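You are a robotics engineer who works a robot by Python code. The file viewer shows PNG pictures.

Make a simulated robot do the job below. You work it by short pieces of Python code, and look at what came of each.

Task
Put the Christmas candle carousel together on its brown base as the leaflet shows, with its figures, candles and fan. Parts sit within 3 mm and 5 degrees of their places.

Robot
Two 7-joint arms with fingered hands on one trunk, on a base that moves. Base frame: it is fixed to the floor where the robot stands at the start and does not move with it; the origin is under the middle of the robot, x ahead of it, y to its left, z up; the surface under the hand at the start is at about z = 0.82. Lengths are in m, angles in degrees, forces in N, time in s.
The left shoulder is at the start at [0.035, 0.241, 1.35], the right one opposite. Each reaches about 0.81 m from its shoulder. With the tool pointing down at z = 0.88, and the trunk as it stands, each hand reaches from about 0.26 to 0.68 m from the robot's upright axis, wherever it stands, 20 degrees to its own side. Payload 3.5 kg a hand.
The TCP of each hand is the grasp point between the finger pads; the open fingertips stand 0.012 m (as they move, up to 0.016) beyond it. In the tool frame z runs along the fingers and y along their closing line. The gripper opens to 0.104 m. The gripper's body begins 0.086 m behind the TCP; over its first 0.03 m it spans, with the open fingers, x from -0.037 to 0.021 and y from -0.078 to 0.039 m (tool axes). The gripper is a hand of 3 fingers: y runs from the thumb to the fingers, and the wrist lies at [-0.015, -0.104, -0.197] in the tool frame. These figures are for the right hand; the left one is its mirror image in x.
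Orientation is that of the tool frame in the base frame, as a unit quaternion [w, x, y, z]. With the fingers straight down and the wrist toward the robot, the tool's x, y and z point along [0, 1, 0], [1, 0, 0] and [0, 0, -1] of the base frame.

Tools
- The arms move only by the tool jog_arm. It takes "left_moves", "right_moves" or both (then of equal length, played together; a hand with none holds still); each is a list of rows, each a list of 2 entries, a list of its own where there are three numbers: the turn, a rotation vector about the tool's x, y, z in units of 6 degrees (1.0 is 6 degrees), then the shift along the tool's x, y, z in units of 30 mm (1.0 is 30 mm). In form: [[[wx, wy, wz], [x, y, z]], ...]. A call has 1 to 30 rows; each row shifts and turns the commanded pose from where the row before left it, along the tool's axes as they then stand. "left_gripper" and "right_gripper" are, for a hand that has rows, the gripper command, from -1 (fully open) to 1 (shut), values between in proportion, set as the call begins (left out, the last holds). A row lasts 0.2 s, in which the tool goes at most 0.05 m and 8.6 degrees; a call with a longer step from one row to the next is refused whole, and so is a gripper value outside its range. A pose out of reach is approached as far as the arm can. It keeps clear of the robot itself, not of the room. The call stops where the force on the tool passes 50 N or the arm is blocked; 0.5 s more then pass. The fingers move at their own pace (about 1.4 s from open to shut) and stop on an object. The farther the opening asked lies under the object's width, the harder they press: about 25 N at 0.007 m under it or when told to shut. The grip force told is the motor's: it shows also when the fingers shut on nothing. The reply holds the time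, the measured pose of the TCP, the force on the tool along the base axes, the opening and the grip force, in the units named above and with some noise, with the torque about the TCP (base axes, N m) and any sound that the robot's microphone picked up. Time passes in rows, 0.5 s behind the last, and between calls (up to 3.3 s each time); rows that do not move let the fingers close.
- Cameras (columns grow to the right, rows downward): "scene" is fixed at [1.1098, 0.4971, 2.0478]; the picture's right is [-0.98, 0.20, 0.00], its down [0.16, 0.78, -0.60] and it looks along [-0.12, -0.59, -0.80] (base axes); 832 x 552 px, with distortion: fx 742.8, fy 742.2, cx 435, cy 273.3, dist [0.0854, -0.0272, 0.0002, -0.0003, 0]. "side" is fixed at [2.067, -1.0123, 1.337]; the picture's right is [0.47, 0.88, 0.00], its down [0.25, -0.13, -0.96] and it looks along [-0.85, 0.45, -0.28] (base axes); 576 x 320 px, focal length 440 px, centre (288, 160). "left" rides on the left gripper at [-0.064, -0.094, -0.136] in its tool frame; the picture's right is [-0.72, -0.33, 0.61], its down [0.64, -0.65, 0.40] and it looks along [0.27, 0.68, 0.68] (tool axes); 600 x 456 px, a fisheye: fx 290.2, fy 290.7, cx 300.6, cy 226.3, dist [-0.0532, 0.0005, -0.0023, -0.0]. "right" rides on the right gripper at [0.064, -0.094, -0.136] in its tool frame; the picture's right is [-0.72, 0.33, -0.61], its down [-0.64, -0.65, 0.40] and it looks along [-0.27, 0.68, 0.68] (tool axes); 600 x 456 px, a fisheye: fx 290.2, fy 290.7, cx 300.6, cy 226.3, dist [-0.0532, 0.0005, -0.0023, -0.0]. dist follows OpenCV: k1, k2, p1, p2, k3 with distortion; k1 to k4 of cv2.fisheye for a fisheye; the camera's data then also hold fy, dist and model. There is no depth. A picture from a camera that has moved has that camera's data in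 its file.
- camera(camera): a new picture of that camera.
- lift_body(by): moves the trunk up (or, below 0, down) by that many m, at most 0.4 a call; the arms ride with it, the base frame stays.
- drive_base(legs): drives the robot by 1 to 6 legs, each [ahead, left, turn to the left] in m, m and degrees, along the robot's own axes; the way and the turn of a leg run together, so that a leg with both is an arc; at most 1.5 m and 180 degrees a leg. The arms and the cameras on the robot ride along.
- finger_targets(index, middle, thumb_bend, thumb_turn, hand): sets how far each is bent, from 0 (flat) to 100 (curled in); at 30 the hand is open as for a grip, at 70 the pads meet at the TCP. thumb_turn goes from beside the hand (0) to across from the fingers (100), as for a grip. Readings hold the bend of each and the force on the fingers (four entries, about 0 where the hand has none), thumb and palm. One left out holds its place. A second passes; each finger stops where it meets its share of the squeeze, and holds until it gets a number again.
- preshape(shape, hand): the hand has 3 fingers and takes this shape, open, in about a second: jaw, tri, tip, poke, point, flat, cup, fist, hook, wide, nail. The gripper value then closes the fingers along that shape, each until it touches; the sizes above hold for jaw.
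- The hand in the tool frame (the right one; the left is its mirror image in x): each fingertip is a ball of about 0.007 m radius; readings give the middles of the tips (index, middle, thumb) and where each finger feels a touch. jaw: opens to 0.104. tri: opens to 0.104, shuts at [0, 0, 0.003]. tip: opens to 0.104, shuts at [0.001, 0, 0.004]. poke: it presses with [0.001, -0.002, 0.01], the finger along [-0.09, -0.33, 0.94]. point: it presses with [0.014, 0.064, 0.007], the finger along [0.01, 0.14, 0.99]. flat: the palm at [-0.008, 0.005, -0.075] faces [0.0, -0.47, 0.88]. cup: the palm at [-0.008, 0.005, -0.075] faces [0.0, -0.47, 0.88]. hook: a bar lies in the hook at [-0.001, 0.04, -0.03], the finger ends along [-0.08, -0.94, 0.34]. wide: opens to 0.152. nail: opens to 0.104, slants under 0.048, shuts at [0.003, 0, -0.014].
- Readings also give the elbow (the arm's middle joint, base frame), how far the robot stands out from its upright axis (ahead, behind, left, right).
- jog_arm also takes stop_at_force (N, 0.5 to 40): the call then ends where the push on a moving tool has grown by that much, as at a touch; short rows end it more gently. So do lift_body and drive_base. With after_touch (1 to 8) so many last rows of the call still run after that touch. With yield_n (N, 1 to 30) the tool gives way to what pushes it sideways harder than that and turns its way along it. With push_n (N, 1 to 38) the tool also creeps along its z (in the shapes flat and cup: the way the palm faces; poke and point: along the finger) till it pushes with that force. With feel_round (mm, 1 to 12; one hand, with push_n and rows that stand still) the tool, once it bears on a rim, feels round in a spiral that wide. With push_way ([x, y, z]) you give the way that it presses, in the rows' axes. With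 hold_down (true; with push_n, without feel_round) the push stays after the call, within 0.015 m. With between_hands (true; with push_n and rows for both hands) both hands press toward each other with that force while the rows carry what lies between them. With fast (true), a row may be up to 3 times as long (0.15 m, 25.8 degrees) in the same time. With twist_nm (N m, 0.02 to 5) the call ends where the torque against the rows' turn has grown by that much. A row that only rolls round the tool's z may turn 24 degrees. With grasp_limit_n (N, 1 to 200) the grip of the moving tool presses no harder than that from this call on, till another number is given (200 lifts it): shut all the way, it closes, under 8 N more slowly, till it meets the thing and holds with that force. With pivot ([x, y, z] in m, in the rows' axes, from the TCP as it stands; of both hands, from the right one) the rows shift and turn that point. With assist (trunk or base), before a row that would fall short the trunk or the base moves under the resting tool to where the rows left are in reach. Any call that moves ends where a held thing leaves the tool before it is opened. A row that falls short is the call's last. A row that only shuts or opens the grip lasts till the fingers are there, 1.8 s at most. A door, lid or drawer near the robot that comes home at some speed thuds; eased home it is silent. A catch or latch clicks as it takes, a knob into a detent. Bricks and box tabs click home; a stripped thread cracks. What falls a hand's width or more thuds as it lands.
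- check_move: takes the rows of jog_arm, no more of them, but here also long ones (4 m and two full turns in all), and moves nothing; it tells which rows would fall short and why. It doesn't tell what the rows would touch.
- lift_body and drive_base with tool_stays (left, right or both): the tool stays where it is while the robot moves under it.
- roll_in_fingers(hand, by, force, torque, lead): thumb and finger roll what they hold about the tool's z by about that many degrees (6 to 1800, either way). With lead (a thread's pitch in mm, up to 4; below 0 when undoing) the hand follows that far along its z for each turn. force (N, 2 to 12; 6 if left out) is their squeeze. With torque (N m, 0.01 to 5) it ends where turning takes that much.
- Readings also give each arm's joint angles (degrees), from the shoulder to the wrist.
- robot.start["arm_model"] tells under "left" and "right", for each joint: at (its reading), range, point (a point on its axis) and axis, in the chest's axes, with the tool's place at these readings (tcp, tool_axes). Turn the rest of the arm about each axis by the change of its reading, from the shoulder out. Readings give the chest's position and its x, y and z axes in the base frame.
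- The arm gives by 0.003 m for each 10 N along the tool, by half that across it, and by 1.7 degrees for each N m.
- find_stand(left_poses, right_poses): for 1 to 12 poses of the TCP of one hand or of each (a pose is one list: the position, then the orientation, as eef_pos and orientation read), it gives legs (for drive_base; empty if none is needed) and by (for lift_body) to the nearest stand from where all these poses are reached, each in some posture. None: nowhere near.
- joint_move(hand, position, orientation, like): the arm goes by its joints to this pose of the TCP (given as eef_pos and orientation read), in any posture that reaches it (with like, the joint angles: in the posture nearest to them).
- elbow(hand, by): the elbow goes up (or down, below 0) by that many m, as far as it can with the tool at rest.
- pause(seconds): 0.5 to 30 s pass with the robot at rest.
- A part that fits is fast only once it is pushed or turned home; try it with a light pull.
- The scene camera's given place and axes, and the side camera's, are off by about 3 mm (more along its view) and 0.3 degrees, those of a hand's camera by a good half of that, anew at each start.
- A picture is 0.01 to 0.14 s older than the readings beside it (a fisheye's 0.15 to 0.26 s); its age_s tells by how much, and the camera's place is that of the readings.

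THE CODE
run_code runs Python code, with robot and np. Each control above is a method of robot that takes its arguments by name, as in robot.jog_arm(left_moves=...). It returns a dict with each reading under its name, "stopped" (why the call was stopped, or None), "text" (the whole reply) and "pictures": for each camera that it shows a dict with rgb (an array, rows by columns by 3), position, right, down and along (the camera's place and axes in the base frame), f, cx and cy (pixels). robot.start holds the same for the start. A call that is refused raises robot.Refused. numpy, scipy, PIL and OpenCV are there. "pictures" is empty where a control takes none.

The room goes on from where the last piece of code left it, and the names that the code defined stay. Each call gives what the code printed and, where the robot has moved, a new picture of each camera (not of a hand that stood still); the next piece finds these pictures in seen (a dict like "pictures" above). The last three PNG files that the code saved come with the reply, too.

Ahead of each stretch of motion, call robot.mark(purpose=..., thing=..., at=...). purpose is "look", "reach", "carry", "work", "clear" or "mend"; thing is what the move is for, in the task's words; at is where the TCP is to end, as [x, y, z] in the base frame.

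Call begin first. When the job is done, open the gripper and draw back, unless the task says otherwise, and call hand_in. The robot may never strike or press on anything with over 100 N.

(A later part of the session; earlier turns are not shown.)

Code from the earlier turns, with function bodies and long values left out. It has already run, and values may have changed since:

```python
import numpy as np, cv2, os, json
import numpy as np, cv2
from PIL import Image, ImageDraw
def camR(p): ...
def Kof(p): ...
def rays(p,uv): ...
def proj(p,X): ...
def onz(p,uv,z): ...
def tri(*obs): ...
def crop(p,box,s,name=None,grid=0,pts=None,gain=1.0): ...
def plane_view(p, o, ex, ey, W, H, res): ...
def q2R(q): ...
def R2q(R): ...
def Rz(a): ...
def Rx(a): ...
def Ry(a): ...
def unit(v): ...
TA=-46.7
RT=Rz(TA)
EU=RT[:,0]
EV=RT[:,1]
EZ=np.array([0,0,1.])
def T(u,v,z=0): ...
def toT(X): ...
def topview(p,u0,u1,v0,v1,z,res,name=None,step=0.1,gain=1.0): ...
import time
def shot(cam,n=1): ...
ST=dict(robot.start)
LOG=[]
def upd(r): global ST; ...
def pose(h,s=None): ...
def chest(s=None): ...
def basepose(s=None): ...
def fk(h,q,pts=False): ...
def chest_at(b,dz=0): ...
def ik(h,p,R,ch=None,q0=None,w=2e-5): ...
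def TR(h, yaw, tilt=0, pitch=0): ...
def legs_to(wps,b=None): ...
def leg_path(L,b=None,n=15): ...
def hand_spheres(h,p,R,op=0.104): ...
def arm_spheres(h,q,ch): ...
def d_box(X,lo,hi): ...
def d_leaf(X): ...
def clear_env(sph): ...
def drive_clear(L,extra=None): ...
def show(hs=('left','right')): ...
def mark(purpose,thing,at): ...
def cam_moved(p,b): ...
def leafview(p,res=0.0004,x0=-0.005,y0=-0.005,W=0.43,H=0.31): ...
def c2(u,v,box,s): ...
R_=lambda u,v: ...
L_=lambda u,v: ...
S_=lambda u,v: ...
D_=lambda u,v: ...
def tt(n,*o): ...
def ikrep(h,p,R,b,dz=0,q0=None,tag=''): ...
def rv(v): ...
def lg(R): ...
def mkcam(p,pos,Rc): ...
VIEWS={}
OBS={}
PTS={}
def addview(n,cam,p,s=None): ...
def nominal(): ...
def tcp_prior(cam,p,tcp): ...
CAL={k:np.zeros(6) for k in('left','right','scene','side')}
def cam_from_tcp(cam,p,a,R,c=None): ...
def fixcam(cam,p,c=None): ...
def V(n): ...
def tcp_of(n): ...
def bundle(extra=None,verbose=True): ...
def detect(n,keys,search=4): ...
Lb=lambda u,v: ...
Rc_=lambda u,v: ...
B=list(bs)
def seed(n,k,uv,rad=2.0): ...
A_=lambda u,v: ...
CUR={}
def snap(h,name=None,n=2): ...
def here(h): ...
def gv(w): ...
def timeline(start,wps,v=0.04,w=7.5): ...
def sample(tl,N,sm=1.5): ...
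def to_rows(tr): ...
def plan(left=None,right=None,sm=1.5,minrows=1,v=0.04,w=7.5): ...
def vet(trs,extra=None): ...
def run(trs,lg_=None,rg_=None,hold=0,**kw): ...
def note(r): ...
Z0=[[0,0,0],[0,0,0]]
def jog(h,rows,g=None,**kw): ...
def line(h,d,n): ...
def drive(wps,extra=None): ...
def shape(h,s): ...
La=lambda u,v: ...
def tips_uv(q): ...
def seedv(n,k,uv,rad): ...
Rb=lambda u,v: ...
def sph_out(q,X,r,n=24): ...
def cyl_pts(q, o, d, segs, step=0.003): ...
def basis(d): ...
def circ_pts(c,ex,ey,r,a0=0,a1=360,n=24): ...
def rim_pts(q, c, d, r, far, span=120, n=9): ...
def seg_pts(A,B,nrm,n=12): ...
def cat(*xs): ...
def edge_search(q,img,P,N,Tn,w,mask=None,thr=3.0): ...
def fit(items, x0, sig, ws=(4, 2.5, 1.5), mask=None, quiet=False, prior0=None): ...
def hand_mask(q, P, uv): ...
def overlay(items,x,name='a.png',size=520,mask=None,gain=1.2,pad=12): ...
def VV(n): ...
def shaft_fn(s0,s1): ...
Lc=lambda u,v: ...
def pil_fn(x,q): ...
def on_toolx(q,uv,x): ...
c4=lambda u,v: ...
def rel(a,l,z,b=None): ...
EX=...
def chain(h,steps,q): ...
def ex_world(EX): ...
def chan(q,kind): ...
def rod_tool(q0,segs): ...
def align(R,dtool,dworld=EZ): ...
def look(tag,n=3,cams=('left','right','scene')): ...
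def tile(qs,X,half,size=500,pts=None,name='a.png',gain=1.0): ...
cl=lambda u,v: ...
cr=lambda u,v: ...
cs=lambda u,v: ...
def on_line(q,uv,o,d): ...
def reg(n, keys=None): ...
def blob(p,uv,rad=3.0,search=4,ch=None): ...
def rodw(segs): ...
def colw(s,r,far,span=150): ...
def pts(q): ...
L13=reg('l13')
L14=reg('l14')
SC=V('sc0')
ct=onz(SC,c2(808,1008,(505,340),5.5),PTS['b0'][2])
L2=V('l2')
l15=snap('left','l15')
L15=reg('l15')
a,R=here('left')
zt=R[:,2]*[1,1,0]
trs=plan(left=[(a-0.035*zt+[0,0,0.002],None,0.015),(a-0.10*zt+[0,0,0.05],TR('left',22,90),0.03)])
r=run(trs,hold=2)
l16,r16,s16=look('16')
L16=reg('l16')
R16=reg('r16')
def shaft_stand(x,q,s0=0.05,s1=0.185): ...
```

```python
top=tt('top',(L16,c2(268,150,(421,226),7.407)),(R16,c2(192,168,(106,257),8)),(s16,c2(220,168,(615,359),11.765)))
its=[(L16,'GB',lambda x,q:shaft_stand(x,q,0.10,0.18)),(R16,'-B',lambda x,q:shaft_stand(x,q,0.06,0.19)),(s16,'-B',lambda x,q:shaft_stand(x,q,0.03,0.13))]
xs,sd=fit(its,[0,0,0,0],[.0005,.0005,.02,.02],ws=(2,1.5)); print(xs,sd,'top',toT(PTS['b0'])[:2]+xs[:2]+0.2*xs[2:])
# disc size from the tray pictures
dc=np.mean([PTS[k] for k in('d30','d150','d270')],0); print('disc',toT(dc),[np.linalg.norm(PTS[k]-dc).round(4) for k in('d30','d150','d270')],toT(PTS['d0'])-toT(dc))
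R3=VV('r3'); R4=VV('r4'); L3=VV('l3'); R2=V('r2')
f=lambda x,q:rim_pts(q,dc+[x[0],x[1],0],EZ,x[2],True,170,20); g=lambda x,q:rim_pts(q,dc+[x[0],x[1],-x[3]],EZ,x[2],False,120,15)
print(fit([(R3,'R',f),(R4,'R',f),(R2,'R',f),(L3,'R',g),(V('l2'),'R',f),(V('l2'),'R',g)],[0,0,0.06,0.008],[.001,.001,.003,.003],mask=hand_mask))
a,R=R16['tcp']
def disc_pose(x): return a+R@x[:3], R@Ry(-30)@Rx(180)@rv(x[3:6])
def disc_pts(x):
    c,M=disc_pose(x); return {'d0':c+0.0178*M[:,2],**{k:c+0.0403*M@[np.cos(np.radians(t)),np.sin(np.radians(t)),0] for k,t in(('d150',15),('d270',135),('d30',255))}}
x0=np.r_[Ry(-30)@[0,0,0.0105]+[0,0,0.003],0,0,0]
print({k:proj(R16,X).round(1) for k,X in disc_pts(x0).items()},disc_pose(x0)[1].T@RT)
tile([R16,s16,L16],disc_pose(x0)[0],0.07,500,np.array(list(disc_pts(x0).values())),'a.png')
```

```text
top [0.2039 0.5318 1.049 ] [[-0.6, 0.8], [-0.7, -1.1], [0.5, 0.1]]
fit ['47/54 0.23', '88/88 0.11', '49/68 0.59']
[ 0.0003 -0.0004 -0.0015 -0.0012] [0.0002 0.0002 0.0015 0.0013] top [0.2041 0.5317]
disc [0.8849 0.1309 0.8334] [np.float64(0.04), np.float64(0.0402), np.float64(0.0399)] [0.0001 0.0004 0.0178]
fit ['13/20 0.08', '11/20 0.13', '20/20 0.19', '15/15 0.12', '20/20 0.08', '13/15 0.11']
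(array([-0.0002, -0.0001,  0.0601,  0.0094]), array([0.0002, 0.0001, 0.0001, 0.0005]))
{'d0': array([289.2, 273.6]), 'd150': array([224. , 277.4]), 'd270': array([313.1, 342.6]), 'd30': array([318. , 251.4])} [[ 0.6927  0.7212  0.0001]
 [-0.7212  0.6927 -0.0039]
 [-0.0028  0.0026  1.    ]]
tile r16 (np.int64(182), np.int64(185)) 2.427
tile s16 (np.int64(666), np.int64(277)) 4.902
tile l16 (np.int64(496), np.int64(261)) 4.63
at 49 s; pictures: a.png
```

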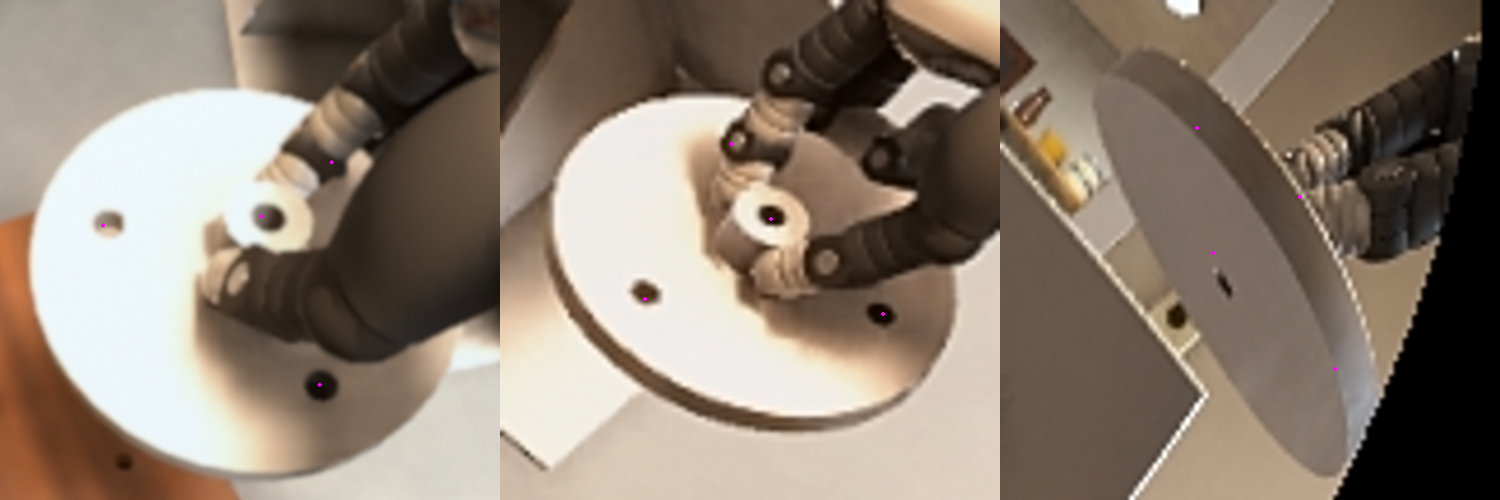

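```python
TH=0.0095
def disc_items(dp,R_,S_,L_):
    def top_rim(a0,a1,r=0.06,z=0):
        def fn(x,q):
            c,M=dp(x); return circ_pts(c+z*M[:,2],M[:,0],M[:,1],r,a0,a1,max(6,int(abs(a1-a0)/6) if r>0.02 else 12))
        return fn
    def hole(t,r,z=0,rr=0.04):
        def fn(x,q):
            c,M=dp(x); return circ_pts(c+z*M[:,2]+rr*M@[np.cos(np.radians(t)),np.sin(np.radians(t)),0],M[:,0],M[:,1],r,0,360,12)
        return fn
    def sil(far,z,span=150):
        def fn(x,q):
            c,M=dp(x); return rim_pts(q,c+z*M[:,2],M[:,2],0.06,far,span,24)
        return fn
    its=[(R_,'L',sil(True,0)),(R_,'L',sil(False,0)),(R_,'-L',hole(135,0.0037)),(R_,'-L',hole(0,0.0039,0.0178,0))]
    if S_ is not None: its+=[(S_,'L',sil(True,0)),(S_,'L',sil(False,0)),(S_,'-L',hole(135,0.0037),0.5),(S_,'-L',hole(15,0.0037),0.5),(S_,'-L',hole(0,0.0039,0.0178,0),0.5)]
    if L_ is not None: its+=[(L_,'col',sil(True,-TH),0.7),(L_,'col',sil(False,0),0.7)]
    return its
its=disc_items(disc_pose,R16,s16,L16)
xd,sd=fit(its,x0,[.002,.002,.002,.04,.04,.04],mask=hand_mask); print(xd,sd)
overlay(its,xd,'a.png',450,hand_mask,1.0)
c,M=disc_pose(xd); print('disc normal',M[:,2]@RT,'x',np.degrees(np.arctan2(*(M[:,0]@RT)[1::-1])))
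Mt=R.T@M; ct=R.T@(c-TH*M[:,2]-a)     # disc frame and lower bore mouth in the tool frame
STOP=T(0.2041,0.5318,1.0495)
Mw=Rz(TA+185.5-135); Rw=Mw@Mt.T; pw=STOP+[0,0,0.005]-Rw@ct
CUR['right']=(a,R)
trs=plan(right=[(pw+[0,0,0.018],Rw,0.03),(pw,None,0.008)])
vet(trs,{'right':EX['right']})
mark('carry','disc',pw)
r=run(trs,hold=2); show(['right'])
l17,r17,s17=look('17')
tile([l17,r17,s17],STOP+[0,0,0.01],0.07,500,None,'b.png')
```

```text
fit ['13/24 0.13', '16/24 0.17', '0/12 0.00', '12/12 0.13', '9/24 0.37', '22/24 0.28', '12/12 0.38', '12/12 0.23', '11/12 0.35', '24/24 0.12', '19/24 0.41']
[-0.0064  0.0001  0.0116  0.0213 -0.0213 -0.0346] [0.0001 0.0001 0.0001 0.0019 0.0022 0.0104]
disc normal [-0.0028 -0.0275  0.9996] x 44.16297792732036
right rows 9 ik err 0.0000 margin 5 j4 end q [ 31  11 -40 114  -7 -96  87]
{'rleaf': 0.059}
every row is in reach
right fingertips at the last pose, as now bent (base frame): [[0.703, -0.015, 1.074], [0.663, 0.0, 1.124], [0.7, 0.015, 1.074]]
right miss mm [ 0.7  0.1 -1.1] deg [ 0.   0.1 -0.2]
{'left_mean force': [-0.35, -0.34, 0.11], 'right_mean force': [-0.04, -0.08, -0.5], 'right_touch': [[0.0002, 0.0105, 0.0046], None, [0.0002, -0.0095, 0.0034]], "right joints allow a turn about the tool's z of": [30.0, -90.0]}
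t 51.5 stop None base [-0.299  0.599  1.1  ] chest z 1.3508
right [0.2046 0.5322 1.0761] y [ 0.792 -0.611  0.019] z [ 0.307  0.37  -0.877] w 0.0154 g 14.9 F [ 0.3 -0.6 -1. ] q [ 33  13 -43 114  -4 -97  90]
tile l17 (np.int64(390), np.int64(166)) 3.378
tile r17 (np.int64(185), np.int64(191)) 2.451
tile s17 (np.int64(585), np.int64(319)) 5.0
at 52 s; pictures: scene, right, side, a.png, b.png
```

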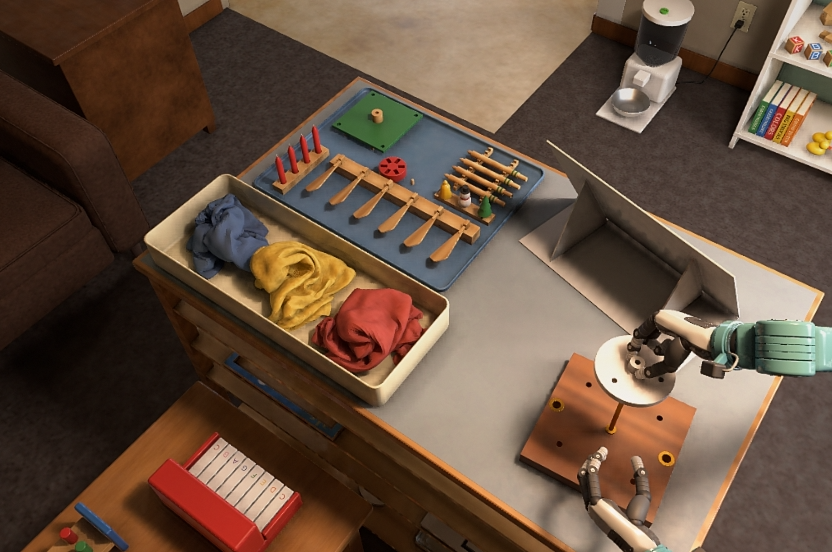

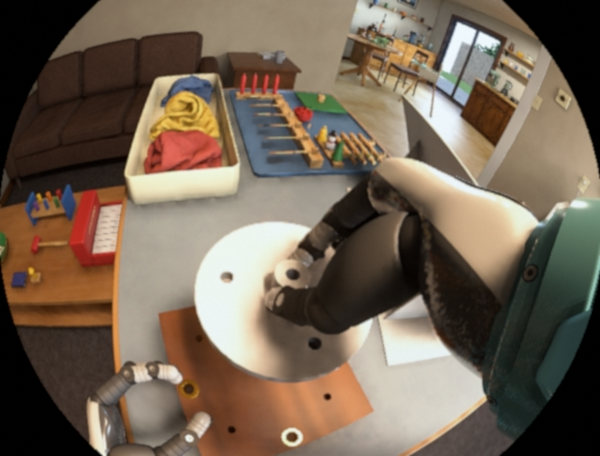

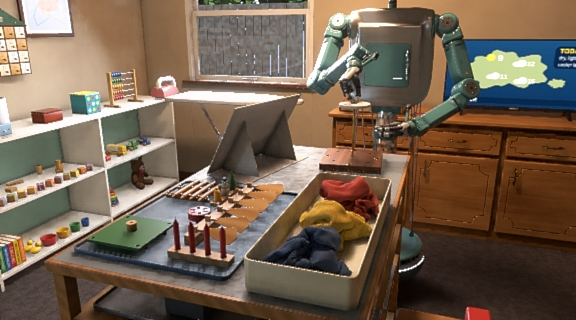

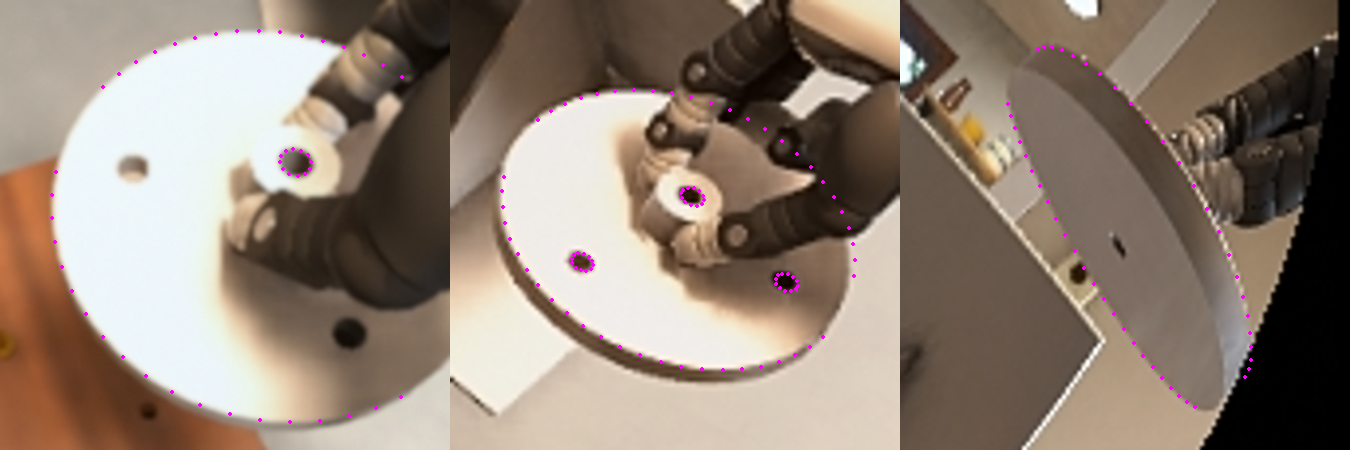

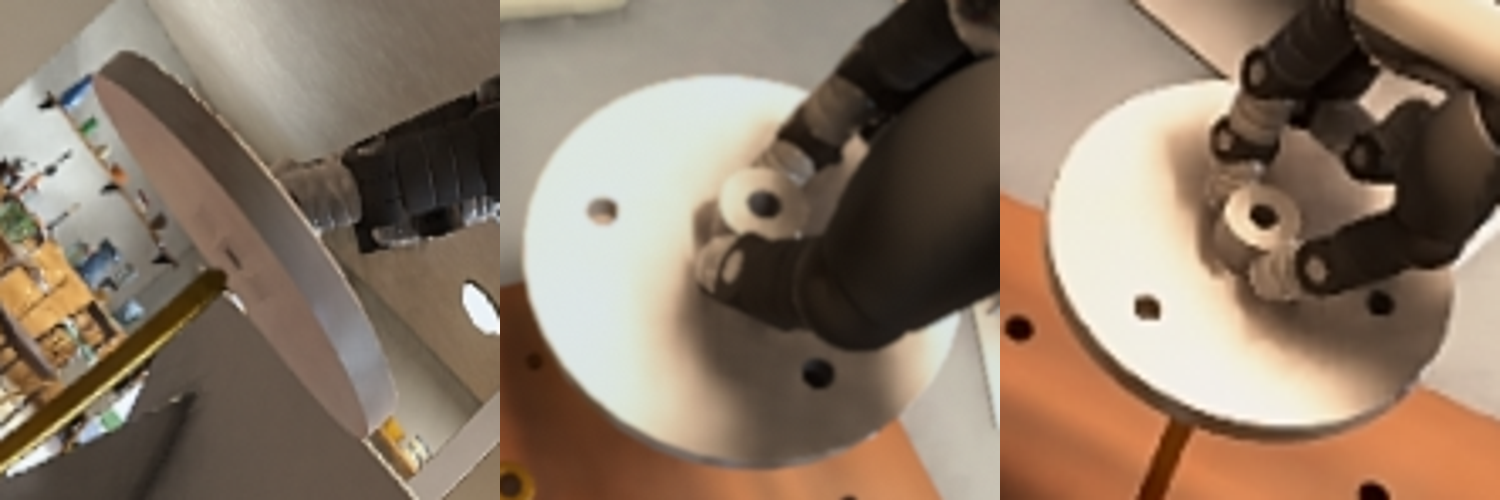

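```python
def hand_mask(q,P,uv):
    if 'tips' not in q: return np.ones(len(P),bool)
    a,R=q['tcp']; m=np.array([1 if q['hand']=='right' else -1,1,1]); th=q['tips'][2]*m; ok=np.ones(len(P),bool); o=th[1]+0.014
    chain=[(th,.008),(np.array([0.002,-0.022+0.9*o,-0.014]),.0092),(np.array([0.005,-0.031+0.55*o,-0.040]),.0115),(np.array([0.008,-0.027+0.3*o,-0.058]),.017),(np.array([0.005,-0.018,-0.085]),.024),(np.array([0,0.02,-0.075]),.022)]
    v=P-q['position']; L=np.linalg.norm(v,axis=1); v=v/L[:,None]
    for (c0,r0),(c1,r1) in zip(chain[:-1],chain[1:]):
        for s in np.linspace(0,1,5):
            c=a+R@((c0+(c1-c0)*s)*m)-q['position']; t=v@c; ok&=~((np.linalg.norm(c-t[:,None]*v,axis=1)<r0+(r1-r0)*s)&(t<L+0.004))
    return ok
print(detect('r17',['bp3','bp4','bp2'],4)); R17=reg('r17')
L17=dict(L16); L17['rgb']=l17['rgb']; VIEWS.pop('l17'); OBS.pop('l17')
a,R=R17['tcp']
its=disc_items(disc_pose,R17,s17,L17)
xd2,sd=fit(its,xd,[.002,.002,.002,.04,.04,.04],mask=hand_mask); print(xd2,sd)
c,M=disc_pose(xd2); print('disc normal',M[:,2]@RT,'x',np.degrees(np.arctan2(*(M[:,0]@RT)[1::-1])),'mouth-top',(c-TH*M[:,2]-STOP)@RT)
def pts(q): return np.vstack([circ_pts(c-TH*M[:,2],M[:,0],M[:,1],0.004,n=12)[0],STOP+np.outer([0,.002,.004,.006,.008],EZ),shaft_stand(xs,q,0.18,0.196)[0]])
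tile([L17],STOP,0.014,600,pts,'a.png',1.3)
uv=np.array([(u,v) for u in range(200,480,4) for v in range(160,400,4)]); P_=R17['position']+rays(R17,uv)*0.3
crop(R17,(200,160,480,400),2.5,'b.png',0,uv[~hand_mask(R17,P_,uv)])
A=np.hstack([np.array(Image.open('a.png')),np.array(Image.open('b.png'))]); Image.fromarray(A).save('a.png'); os.remove('b.png')
```

```text
['bp3', 'bp4', 'bp2']
reg r17 [0.1 0.1 0.2] [ 0. -0. -0.] res 0.16
fit ['12/24 0.09', '17/24 0.18', '12/12 0.44', '7/12 0.28', '10/24 0.26', '22/24 0.08', '12/12 0.14', '12/12 0.13', '12/12 0.05', '21/24 0.20', '21/24 0.22']
[-0.0067  0.0003  0.0121  0.031  -0.0264 -0.0066] [0.0001 0.0001 0.0001 0.0018 0.0021 0.0046]
disc normal [ 0.0068 -0.01    0.9999] x 51.91036664799644 mouth-top [0.0011 0.0004 0.0039]
tile l16 (np.int64(441), np.int64(231)) 20.0
at 52 s; pictures: a.png
```

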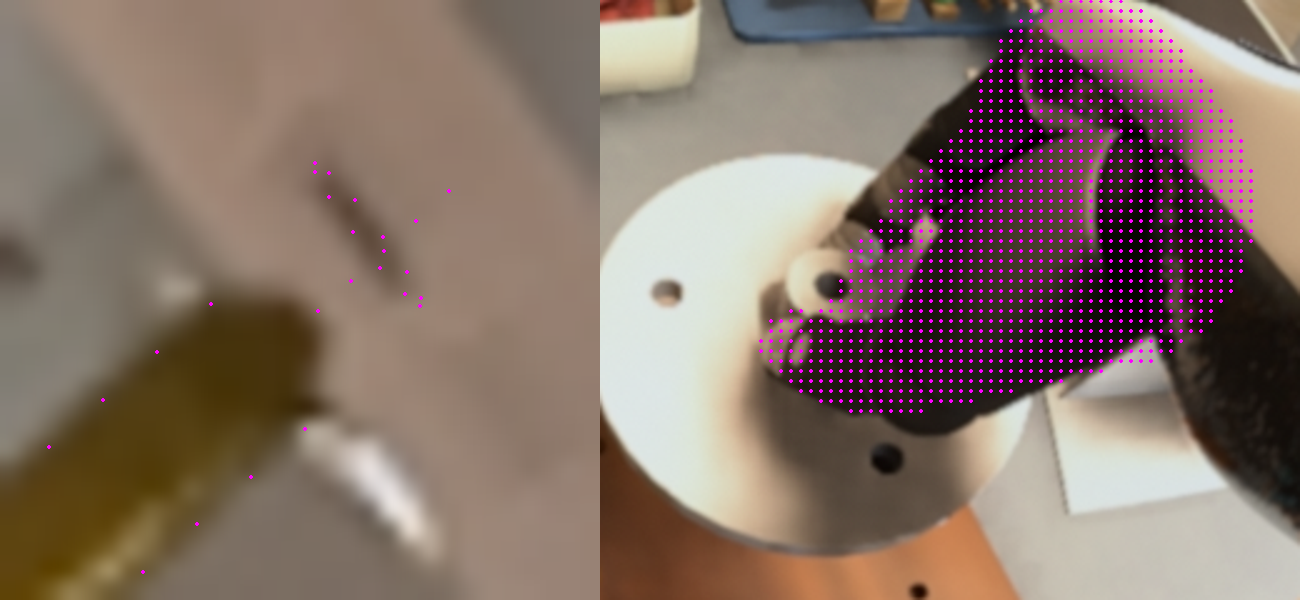

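```python
def hand_mask(q,P,uv):
    if 'tips' not in q: return np.ones(len(P),bool)
    a,R=q['tcp']; m=np.array([1 if q['hand']=='right' else -1,1,1]); th=q['tips'][2]*m; ok=np.ones(len(P),bool); o=th[1]+0.014
    chain=[(th,.008),(np.array([0.001,-0.024+0.9*o,-0.014]),.0092),(np.array([0.002,-0.036+0.55*o,-0.040]),.0115),(np.array([0.004,-0.034+0.3*o,-0.060]),.017),(np.array([0.002,-0.024,-0.088]),.025),(np.array([0,0.02,-0.075]),.022)]
    v=P-q['position']; L=np.linalg.norm(v,axis=1); v=v/L[:,None]
    for (c0,r0),(c1,r1) in zip(chain[:-1],chain[1:]):
        for s in np.linspace(0,1,5):
            c=a+R@((c0+(c1-c0)*s)*m)-q['position']; t=v@c; ok&=~((np.linalg.norm(c-t[:,None]*v,axis=1)<r0+(r1-r0)*s)&(t<L+0.004))
    return ok
CUR['right']=(a,R)
Mt=R.T@M; ct=R.T@(c-TH*M[:,2]-a); Rw=Mw@Mt.T; pw=STOP+[0,0,0.0035]-Rw@ct
pe=PTS['b0']+[0,0,0.004]-Rw@ct
trs=plan(right=[(pw,Rw,0.001),(pw-[0,0,0.008],None,0.002),(pw-[0,0,0.03],None,0.006),(pe+[0,0,0.012],None,0.014),(pe,None,0.004)],sm=1,w=1.5)
vet(trs,{'right':EX['right']})
mark('carry','disc',pe+[0,0,0.004])
r=run(trs,stop_at_force=4); show(['right']); print('mouth height',(pose('right')[0]+pose('right')[1]@ct-PTS['b0'])@RT)
```

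```text
right rows 25 ik err 0.0000 margin 17 j6 end q [ 22  13 -51  85 -19 -64 107]
{'rtable': 0.025, 'hands': 0.032}
every row is in reach
right fingertips at the last pose, as now bent (base frame): [[0.702, -0.014, 0.874], [0.663, 0.003, 0.925], [0.7, 0.016, 0.875]]
right miss mm [0.2 0.3 4.1] deg [0.1 0.2 0.5]
{'right_touch': [[0.0001, 0.0112, 0.0042], None, [-0.0001, -0.01, 0.0027]], "right joints allow a turn about the tool's z of": [140.0, -360.0], 'stopped in row 25 (right hand)': "the force on the tool changed by as much as was asked; the commanded pose now lies on the row's line, as far along as the tool got"}
STOPPED stopped in row 25 (right hand): the force on the tool changed by as much as was asked; the commanded pose now lies on the row's line, as far along as the tool got
t 61.2 stop stopped in row 25 (right hand): the force on the tool changed by as much as was asked; the commanded pose now lies on the row's line, as far along as the tool got base [-0.299  0.599  1.1  ] chest z 1.3497
right [0.2038 0.5332 0.8812] y [ 0.781 -0.624  0.027] z [ 0.316  0.358 -0.879] w 0.015 g 14.5 F [-0.6 -0.4  0.6] q [ 22  13 -50  86 -18 -65 106]
mouth height [0.0001 0.0004 0.0081]
at 61 s; pictures: scene, right, side
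```

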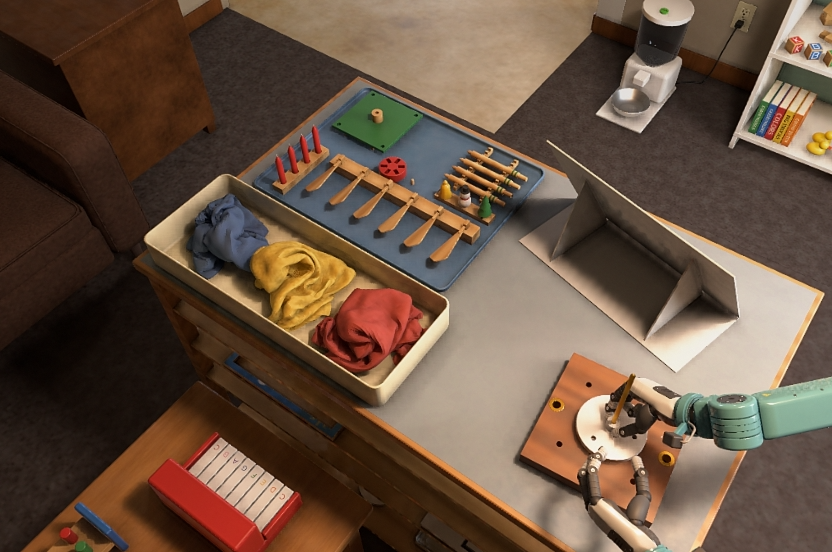

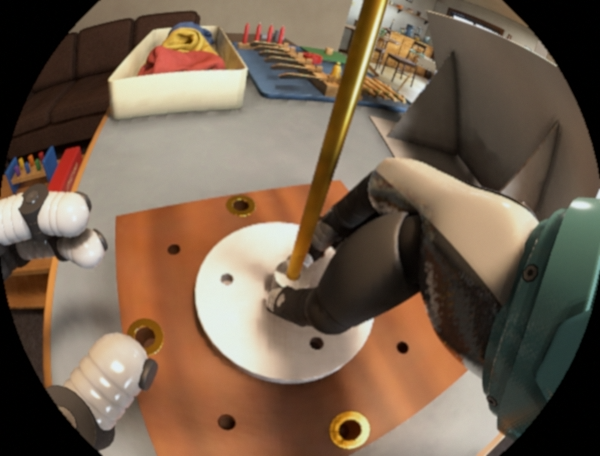

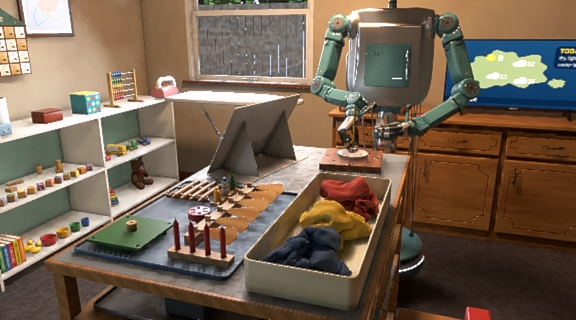

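```python
r18=snap('right','r18'); VIEWS['r18']['tips']=r18['tips']; print(detect('r18',['bp2','bp3','bp4'],5)); R18=reg('r18')
mark('work','disc',here('right')[0]-[0,0,0.002])
r=jog('right',line('right',[0,0,-0.007],4)+[Z0]*2,stop_at_force=12); show(['right']); print(ST['right_fingertips'])
r19=snap('right','r19'); VIEWS['r19']['tips']=r19['tips']; print(detect('r19',['bp2','bp3','bp4'],5)); R19=reg('r19')
s19=fixcam('scene',shot('scene',2))
def disc_w(x): return T(x[0],x[1],x[2]), RT@rv([x[3],x[4],0])@Rz(np.degrees(x[5]))
for q in(R18,R19):
    its=disc_items(disc_w,q,None,None)[:3]
    x,sd=fit(its,[0.2041,0.5321,0.8675,0,0,np.radians(50.5)],[.0004,.0004,.003,.01,.01,.04],mask=hand_mask); print(x,np.degrees(x[5])+135,toT(q['tcp'][0]))
```

```text
['bp2', 'bp3', 'bp4']
reg r18 [0.7 0.4 0.5] [-0.   -0.05  0.01] res 0.42
{'left_mean force': [-0.01, 0.16, -0.18], 'right_mean force': [-1.83, 1.37, 10.8], 'right_touch': [[0.0, 0.0114, 0.0044], None, [-0.0008, -0.0114, 0.0058]], "right joints allow a turn about the tool's z of": [140.0, -360.0]}
t 62.6 stop None base [-0.299  0.599  1.1  ] chest z 1.3512
right [0.2035 0.5332 0.8805] y [ 0.781 -0.624  0.027] z [ 0.321  0.363 -0.875] w 0.0151 g 14.9 F [-1.8  0.1 11.2] q [ 22  13 -50  86 -18 -64 106]
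[[-0.0004, 0.0151, 0.0039], [-0.009, -0.0026, -0.0589], [0.0009, -0.015, 0.0034]]
['bp2', 'bp3', 'bp4']
reg r19 [ 0.4  0.4 -0.1] [ 0.03 -0.08 -0.04] res 0.39
fit ['11/24 0.14', '18/24 0.16', '8/12 0.27']
[ 0.2039  0.5326  0.8677 -0.0118 -0.0038  0.9047] 186.83560622068944 [0.204  0.5335 0.8814]
fit ['11/24 0.07', '18/24 0.17', '8/12 0.28']
[ 0.2039  0.5329  0.8676 -0.0221 -0.0095  0.8864] 185.78764166757784 [0.2038 0.5335 0.8808]
at 63 s; pictures: scene, side
```

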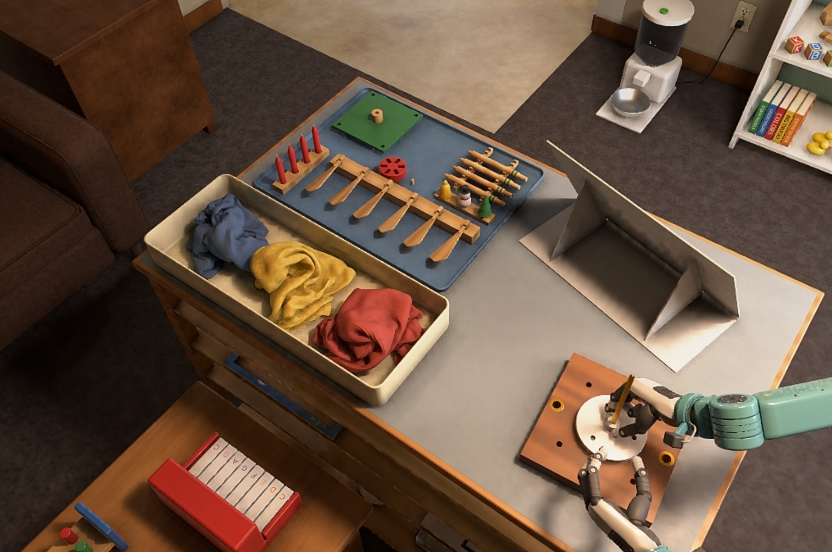

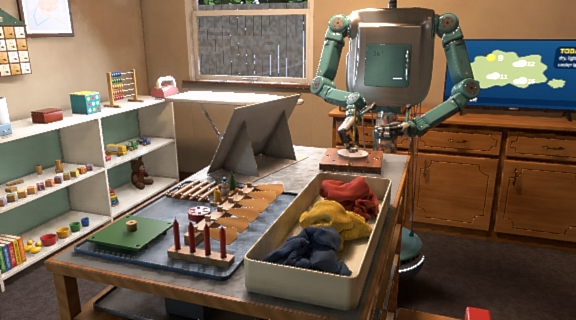

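```python
a,R=here('right'); hd=basepose()[2]
mark('clear','disc',rel(0.36,-0.15,1.06))
r=jog('right',line('right',[0,0,0.004],1),gv(0.038))
r=jog('right',[Z0]) if ST['right_gripper_width']<0.026 else r
CUR['right']=(a+[0,0,0.001],R)
al,Rl=here('left')
trs=plan(right=[(a-0.03*R[:,2],None,0.015),(a-0.08*R[:,2]-0.02*EU,None,0.03),(rel(0.36,-0.15,1.05),TR('right',hd))],
         left=[(rel(0.34,0.16,1.03),TR('left',hd))])
vet(trs)
r=run(trs); shape('right','jaw'); show()
```

```text
{'right_touch': [[-0.0027, 0.0143, 0.0079], None, [-0.003, -0.016, 0.0078]], "right joints allow a turn about the tool's z of": [140.0, -360.0]}
{'left_mean force': [-0.01, -0.36, -0.26], 'right_mean force': [0.09, -0.31, 2.95], 'right_touch': [[-0.0043, 0.0223, 0.0102], None, [-0.0049, -0.023, 0.0105]], "right joints allow a turn about the tool's z of": [140.0, -360.0]}
left rows 14 ik err 0.0000 margin 2 j4 end q [   5   19  -28  142   -2 -103   33]
right rows 14 ik err 0.0000 margin 5 j4 end q [  31   39  -51  139   17 -103   63]
{'ltable': 0.078, 'rtable': 0.047, 'hands': 0.05}
every row is in reach
left fingertips at the last pose, as now bent (base frame): [[0.769, 0.259, 1.026], [0.78, 0.271, 1.026], [0.737, 0.299, 1.027]]
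right fingertips at the last pose, as now bent (base frame): [[0.565, 0.035, 1.044], [0.541, 0.047, 1.096], [0.535, 0.067, 1.045]]
left miss mm [ 121.2 -132.9  -68.6] deg [-84.5 -16.9  15.9]
right miss mm [ 136.7   74.6 -166. ] deg [ 27.1 -10.8 -38.6]
{"left joints allow a turn about the tool's z of": [70.0, -30.0], "right joints allow a turn about the tool's z of": [140.0, -360.0], 'stopped in row 3 (right hand)': 'the held thing left the tool; the commanded pose is now the measured one'}
STOPPED stopped in row 3 (right hand): the held thing left the tool; the commanded pose is now the measured one
[[0.0039, 0.0572, 0.0024], [-0.0108, 0.0511, 0.004], [-0.0002, -0.0571, 0.0019]] [31.0, 36.0, 34.0, 98.0]
t 66.6 stop None base [-0.299  0.599  1.1  ] chest z 1.3515
left [0.1592 0.6325 0.9617] y [0.932 0.361 0.007] z [ 0.361 -0.93  -0.074] w 0.0347 g 0.1 F [ 0.1  0.  -0.2] q [ 10  22 -48  83  54  17  56]
right [0.2011 0.53   0.8846] y [ 0.78  -0.626  0.028] z [ 0.319  0.357 -0.878] w 0.0929 g 0.0 F [-1.2  1.2  0.8] q [ 21  13 -50  88 -18 -65 105]
at 67 s; pictures: scene, right, left, side
```

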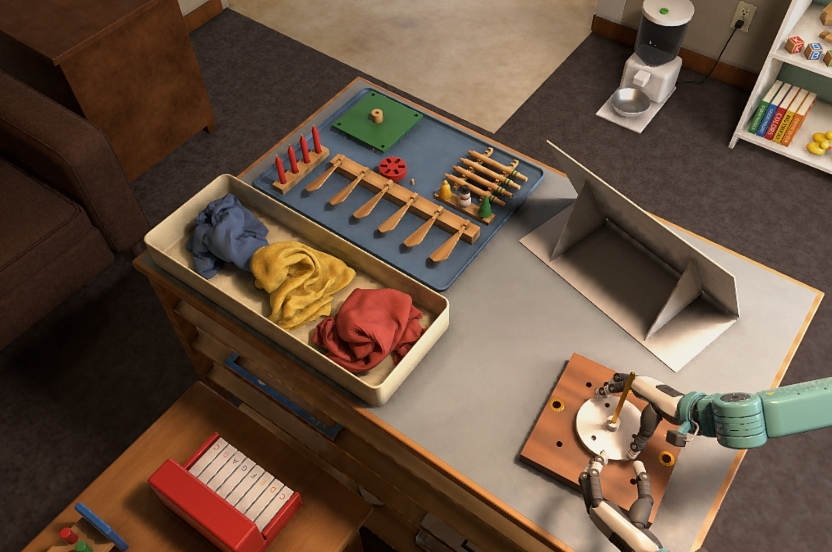

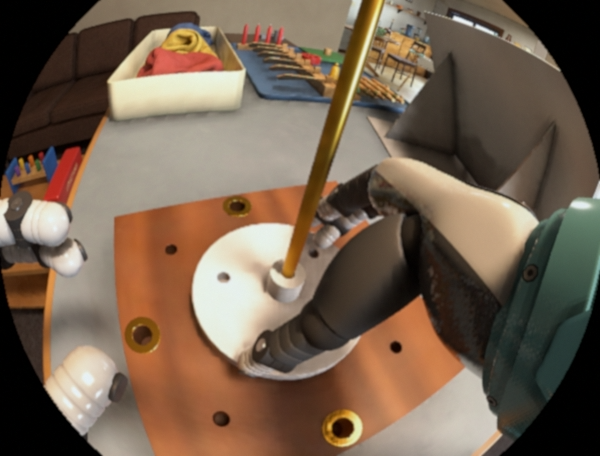

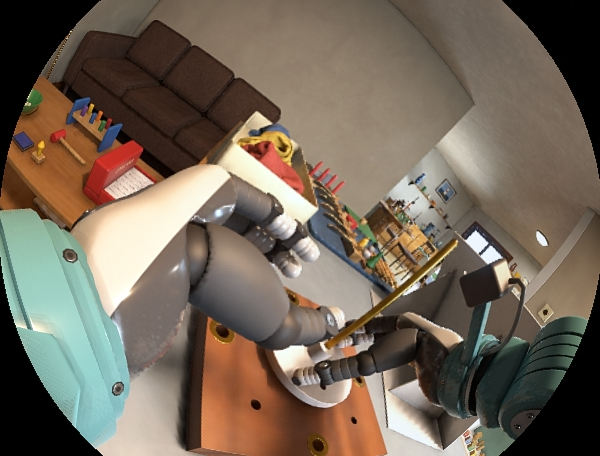

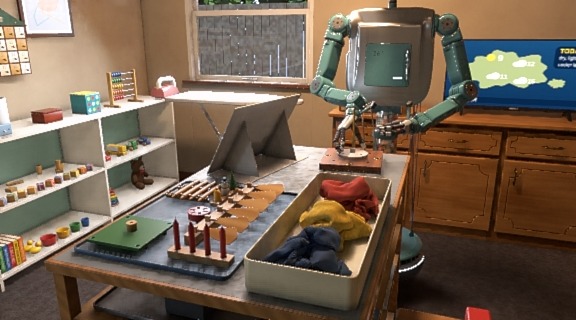

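```python
a,R=here('right')
trs=plan(right=[(a-0.03*R[:,2]+[0,0,0.005],None,0.02),(a-0.08*R[:,2]-0.02*EU,None,0.035),(rel(0.36,-0.15,1.05),TR('right',hd))],
         left=[(rel(0.345,0.16,1.03),TR('left',hd))])
mark('clear','disc',rel(0.36,-0.15,1.05))
r=run(trs,None,gv(0.036),hold=1); show()
s20=fixcam('scene',shot('scene',3)); r20=snap('right','r20'); VIEWS['r20']['tips']=r20['tips']; l20=snap('left','l20'); VIEWS['l20']['tips']=l20['tips']
print({k:(blob(s20,OBS['sc0'][k],2.5,2,0)-OBS['sc0'][k]).round(2) for k in B[1:]})
def disc_all(q):
    its=disc_items(disc_w,q,q,None); 
    def hole(t):
        def fn(x,q):
            c,M=disc_w(x); return circ_pts(c+0.04*M@[np.cos(np.radians(t)),np.sin(np.radians(t)),0],M[:,0],M[:,1],0.0037,0,360,12)
        return fn
    return its[:2]+[(q,'-L',hole(t)) for t in(15,135,255)]
its=disc_all(s20); XD,sd=fit(its,[0.2041,0.5321,0.8677,0,0,np.radians(50.5)],[.0004,.0004,.0005,.01,.01,.06]); print(XD,np.degrees(XD[5])+135)
overlay(its,XD,'a.png',450,None,1.0)
```

```text
left miss mm [-0.2  1.3  2.2] deg [0.3 0.1 0.2]
right miss mm [-0.3 -0.4  0.4] deg [-0.1  0.  -0.1]
{"left joints allow a turn about the tool's z of": [260.0, -30.0], "right joints allow a turn about the tool's z of": [10.0, -260.0]}
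t 70.2 stop None base [-0.299  0.599  1.1  ] chest z 1.351
left [0.0431 0.7669 1.0322] y [ 1.     0.022 -0.002] z [-0.002  0.005 -1.   ] w 0.0347 g 0.0 F [ 0.6 -0.2 -0.6] q [   7   21  -30  141   -1 -103   36]
right [0.0639 0.4556 1.0504] y [ 1.     0.018 -0.001] z [-0.001 -0.002 -1.   ] w 0.0366 g 0.0 F [ 0.4  0.4 -0.7] q [  31   38  -51  140   16 -103   62]
{'bp1': array([0.03, 0.  ]), 'bp2': array([ 0.01, -0.01]), 'bp3': array([-0.01,  0.  ]), 'bp4': array([-0.01,  0.06]), 'bc1': array([-0.12, -0.01]), 'bc2': array([0.35, 0.5 ]), 'bc3': array([0.67, 0.48]), 'bc4': array([-0.03,  0.13])}
fit ['24/24 0.10', '24/24 0.07', '12/12 0.12', '12/12 0.12', '12/12 0.08']
[ 0.2037  0.5322  0.8676  0.0037 -0.0038  0.9204] 187.7323202087885
at 70 s; pictures: scene, right, left, side, a.png
```

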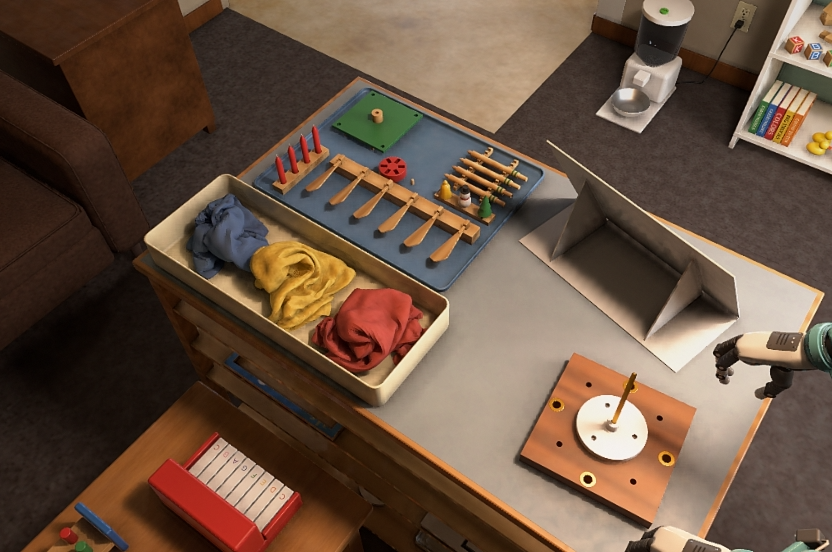

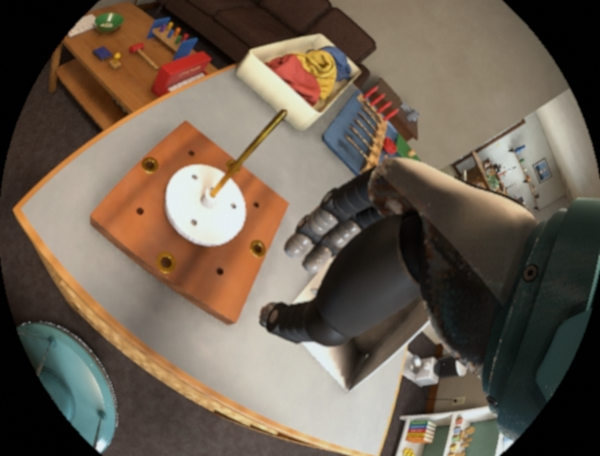

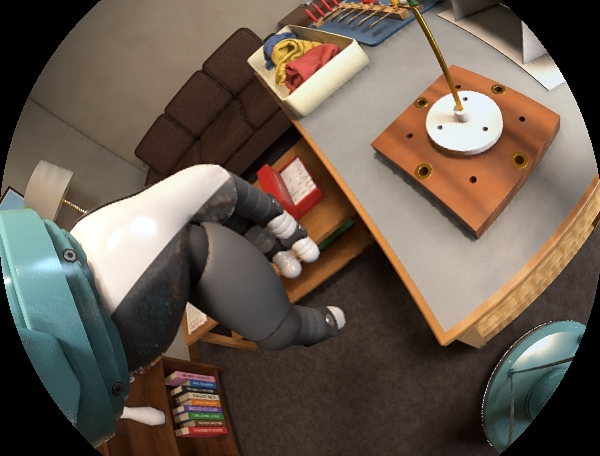

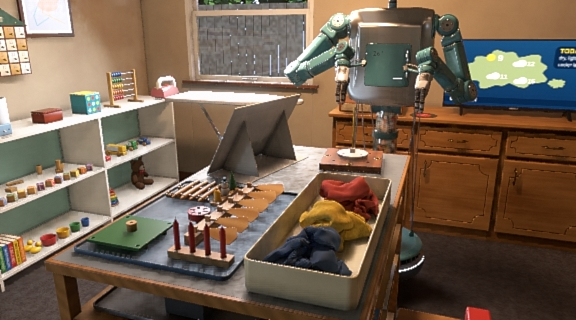

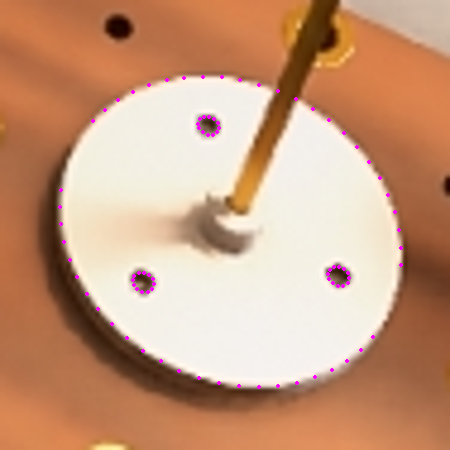

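```python
print(detect('l20',B[1:5],4),detect('r20',B[1:5],4))
for n in('l20','r20'):
    print({k:(OBS[n][k]-proj(V(n),PTS[k])).round(1).tolist() for k in OBS[n]})
for n in('l3','r3','l4','r4','l5','r5'): VIEWS[n]['sp']=np.array([0.0009,0.0009,0.0013]); VIEWS[n]['sa']=0.12
t0=time.time(); bundle(verbose=False); print(time.time()-t0,{k:np.r_[CAL[k][:3]*1000,np.degrees(CAL[k][3:])].round(2) for k in CAL})
for k in B[:5]+['d0','r0','h90']: print(k,toT(PTS[k]).round(4))
SC=V('sc0'); L3=VV('l3'); R3=VV('r3'); R4=VV('r4'); R5=VV('r5'); L2=V('l2'); L1=V('l1'); L4=VV('l4'); L5=VV('l5')
def sideview(q,X,w,h0,h1,res=0.00015,grid=0.005):
    v=(X-q['position'])*[1,1,0]; ex=unit(np.cross(v,EZ)); o=np.array([X[0],X[1],h1])-ex*w
    im=Image.fromarray(plane_view(q,o,ex,-EZ,2*w,h1-h0,res)); d=ImageDraw.Draw(im)
    for z in np.arange(np.ceil(h0/grid),h1/grid)*grid:
        y=(h1-z)/res
        for a_ in np.arange(-int(w/grid),int(w/grid)+1)*grid: d.ellipse([(w+a_)/res-1,y-1,(w+a_)/res+1,y+1],fill=(0,255,255))
        if round(z/grid)%2==0: d.text((1,y-5),'%.3f'%z,fill=(0,255,255))
    return np.array(im)
FIG={'tree':T(0.657,0.2235),'snow':T(0.711,0.2235),'bell':T(0.765,0.2235)}
A=np.hstack([sideview(q,FIG[k]+[0,0,0.86],0.018,0.825,0.905) for k,qs in(('tree',(L1,L2)),('snow',(R5,L3,L1)),('bell',(R5,L3,L4))) for q in qs]); Image.fromarray(A).save('a.png')
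```

```text
['bp1', 'bp2', 'bp3', 'bp4'] ['bp1', 'bp2', 'bp3', 'bp4']
{'bp1': [0.0, 1.5], 'bp2': [0.0, 1.3], 'bp3': [-0.2, 1.5], 'bp4': [0.1, 1.8]}
{'bp1': [-0.1, 0.5], 'bp2': [0.0, 0.4], 'bp3': [-0.3, 0.4], 'bp4': [-0.5, 0.5]}
12.976485967636108 {'left': array([-1.12, -0.19, -2.12, -0.07, -0.02, -0.06]), 'right': array([-0.52, -1.25,  1.55,  0.06, -0.13,  0.13]), 'scene': array([-0.21,  0.38,  1.01, -0.04, -0.02, -0.1 ]), 'side': array([ 0.46, -0.29,  0.74, -0.17, -0.17, -0.12])}
b0 [0.2036 0.5327 0.8496]
bp1 [0.2757 0.4731 0.8493]
bp2 [0.2629 0.6048 0.85  ]
bp3 [0.1315 0.592  0.8496]
bp4 [0.1442 0.4605 0.8494]
d0 [0.8846 0.131  0.8515]
r0 [1.0337 0.1216 0.8657]
h90 [0.897  0.2584 0.8605]
at 70 s; pictures: a.png
```

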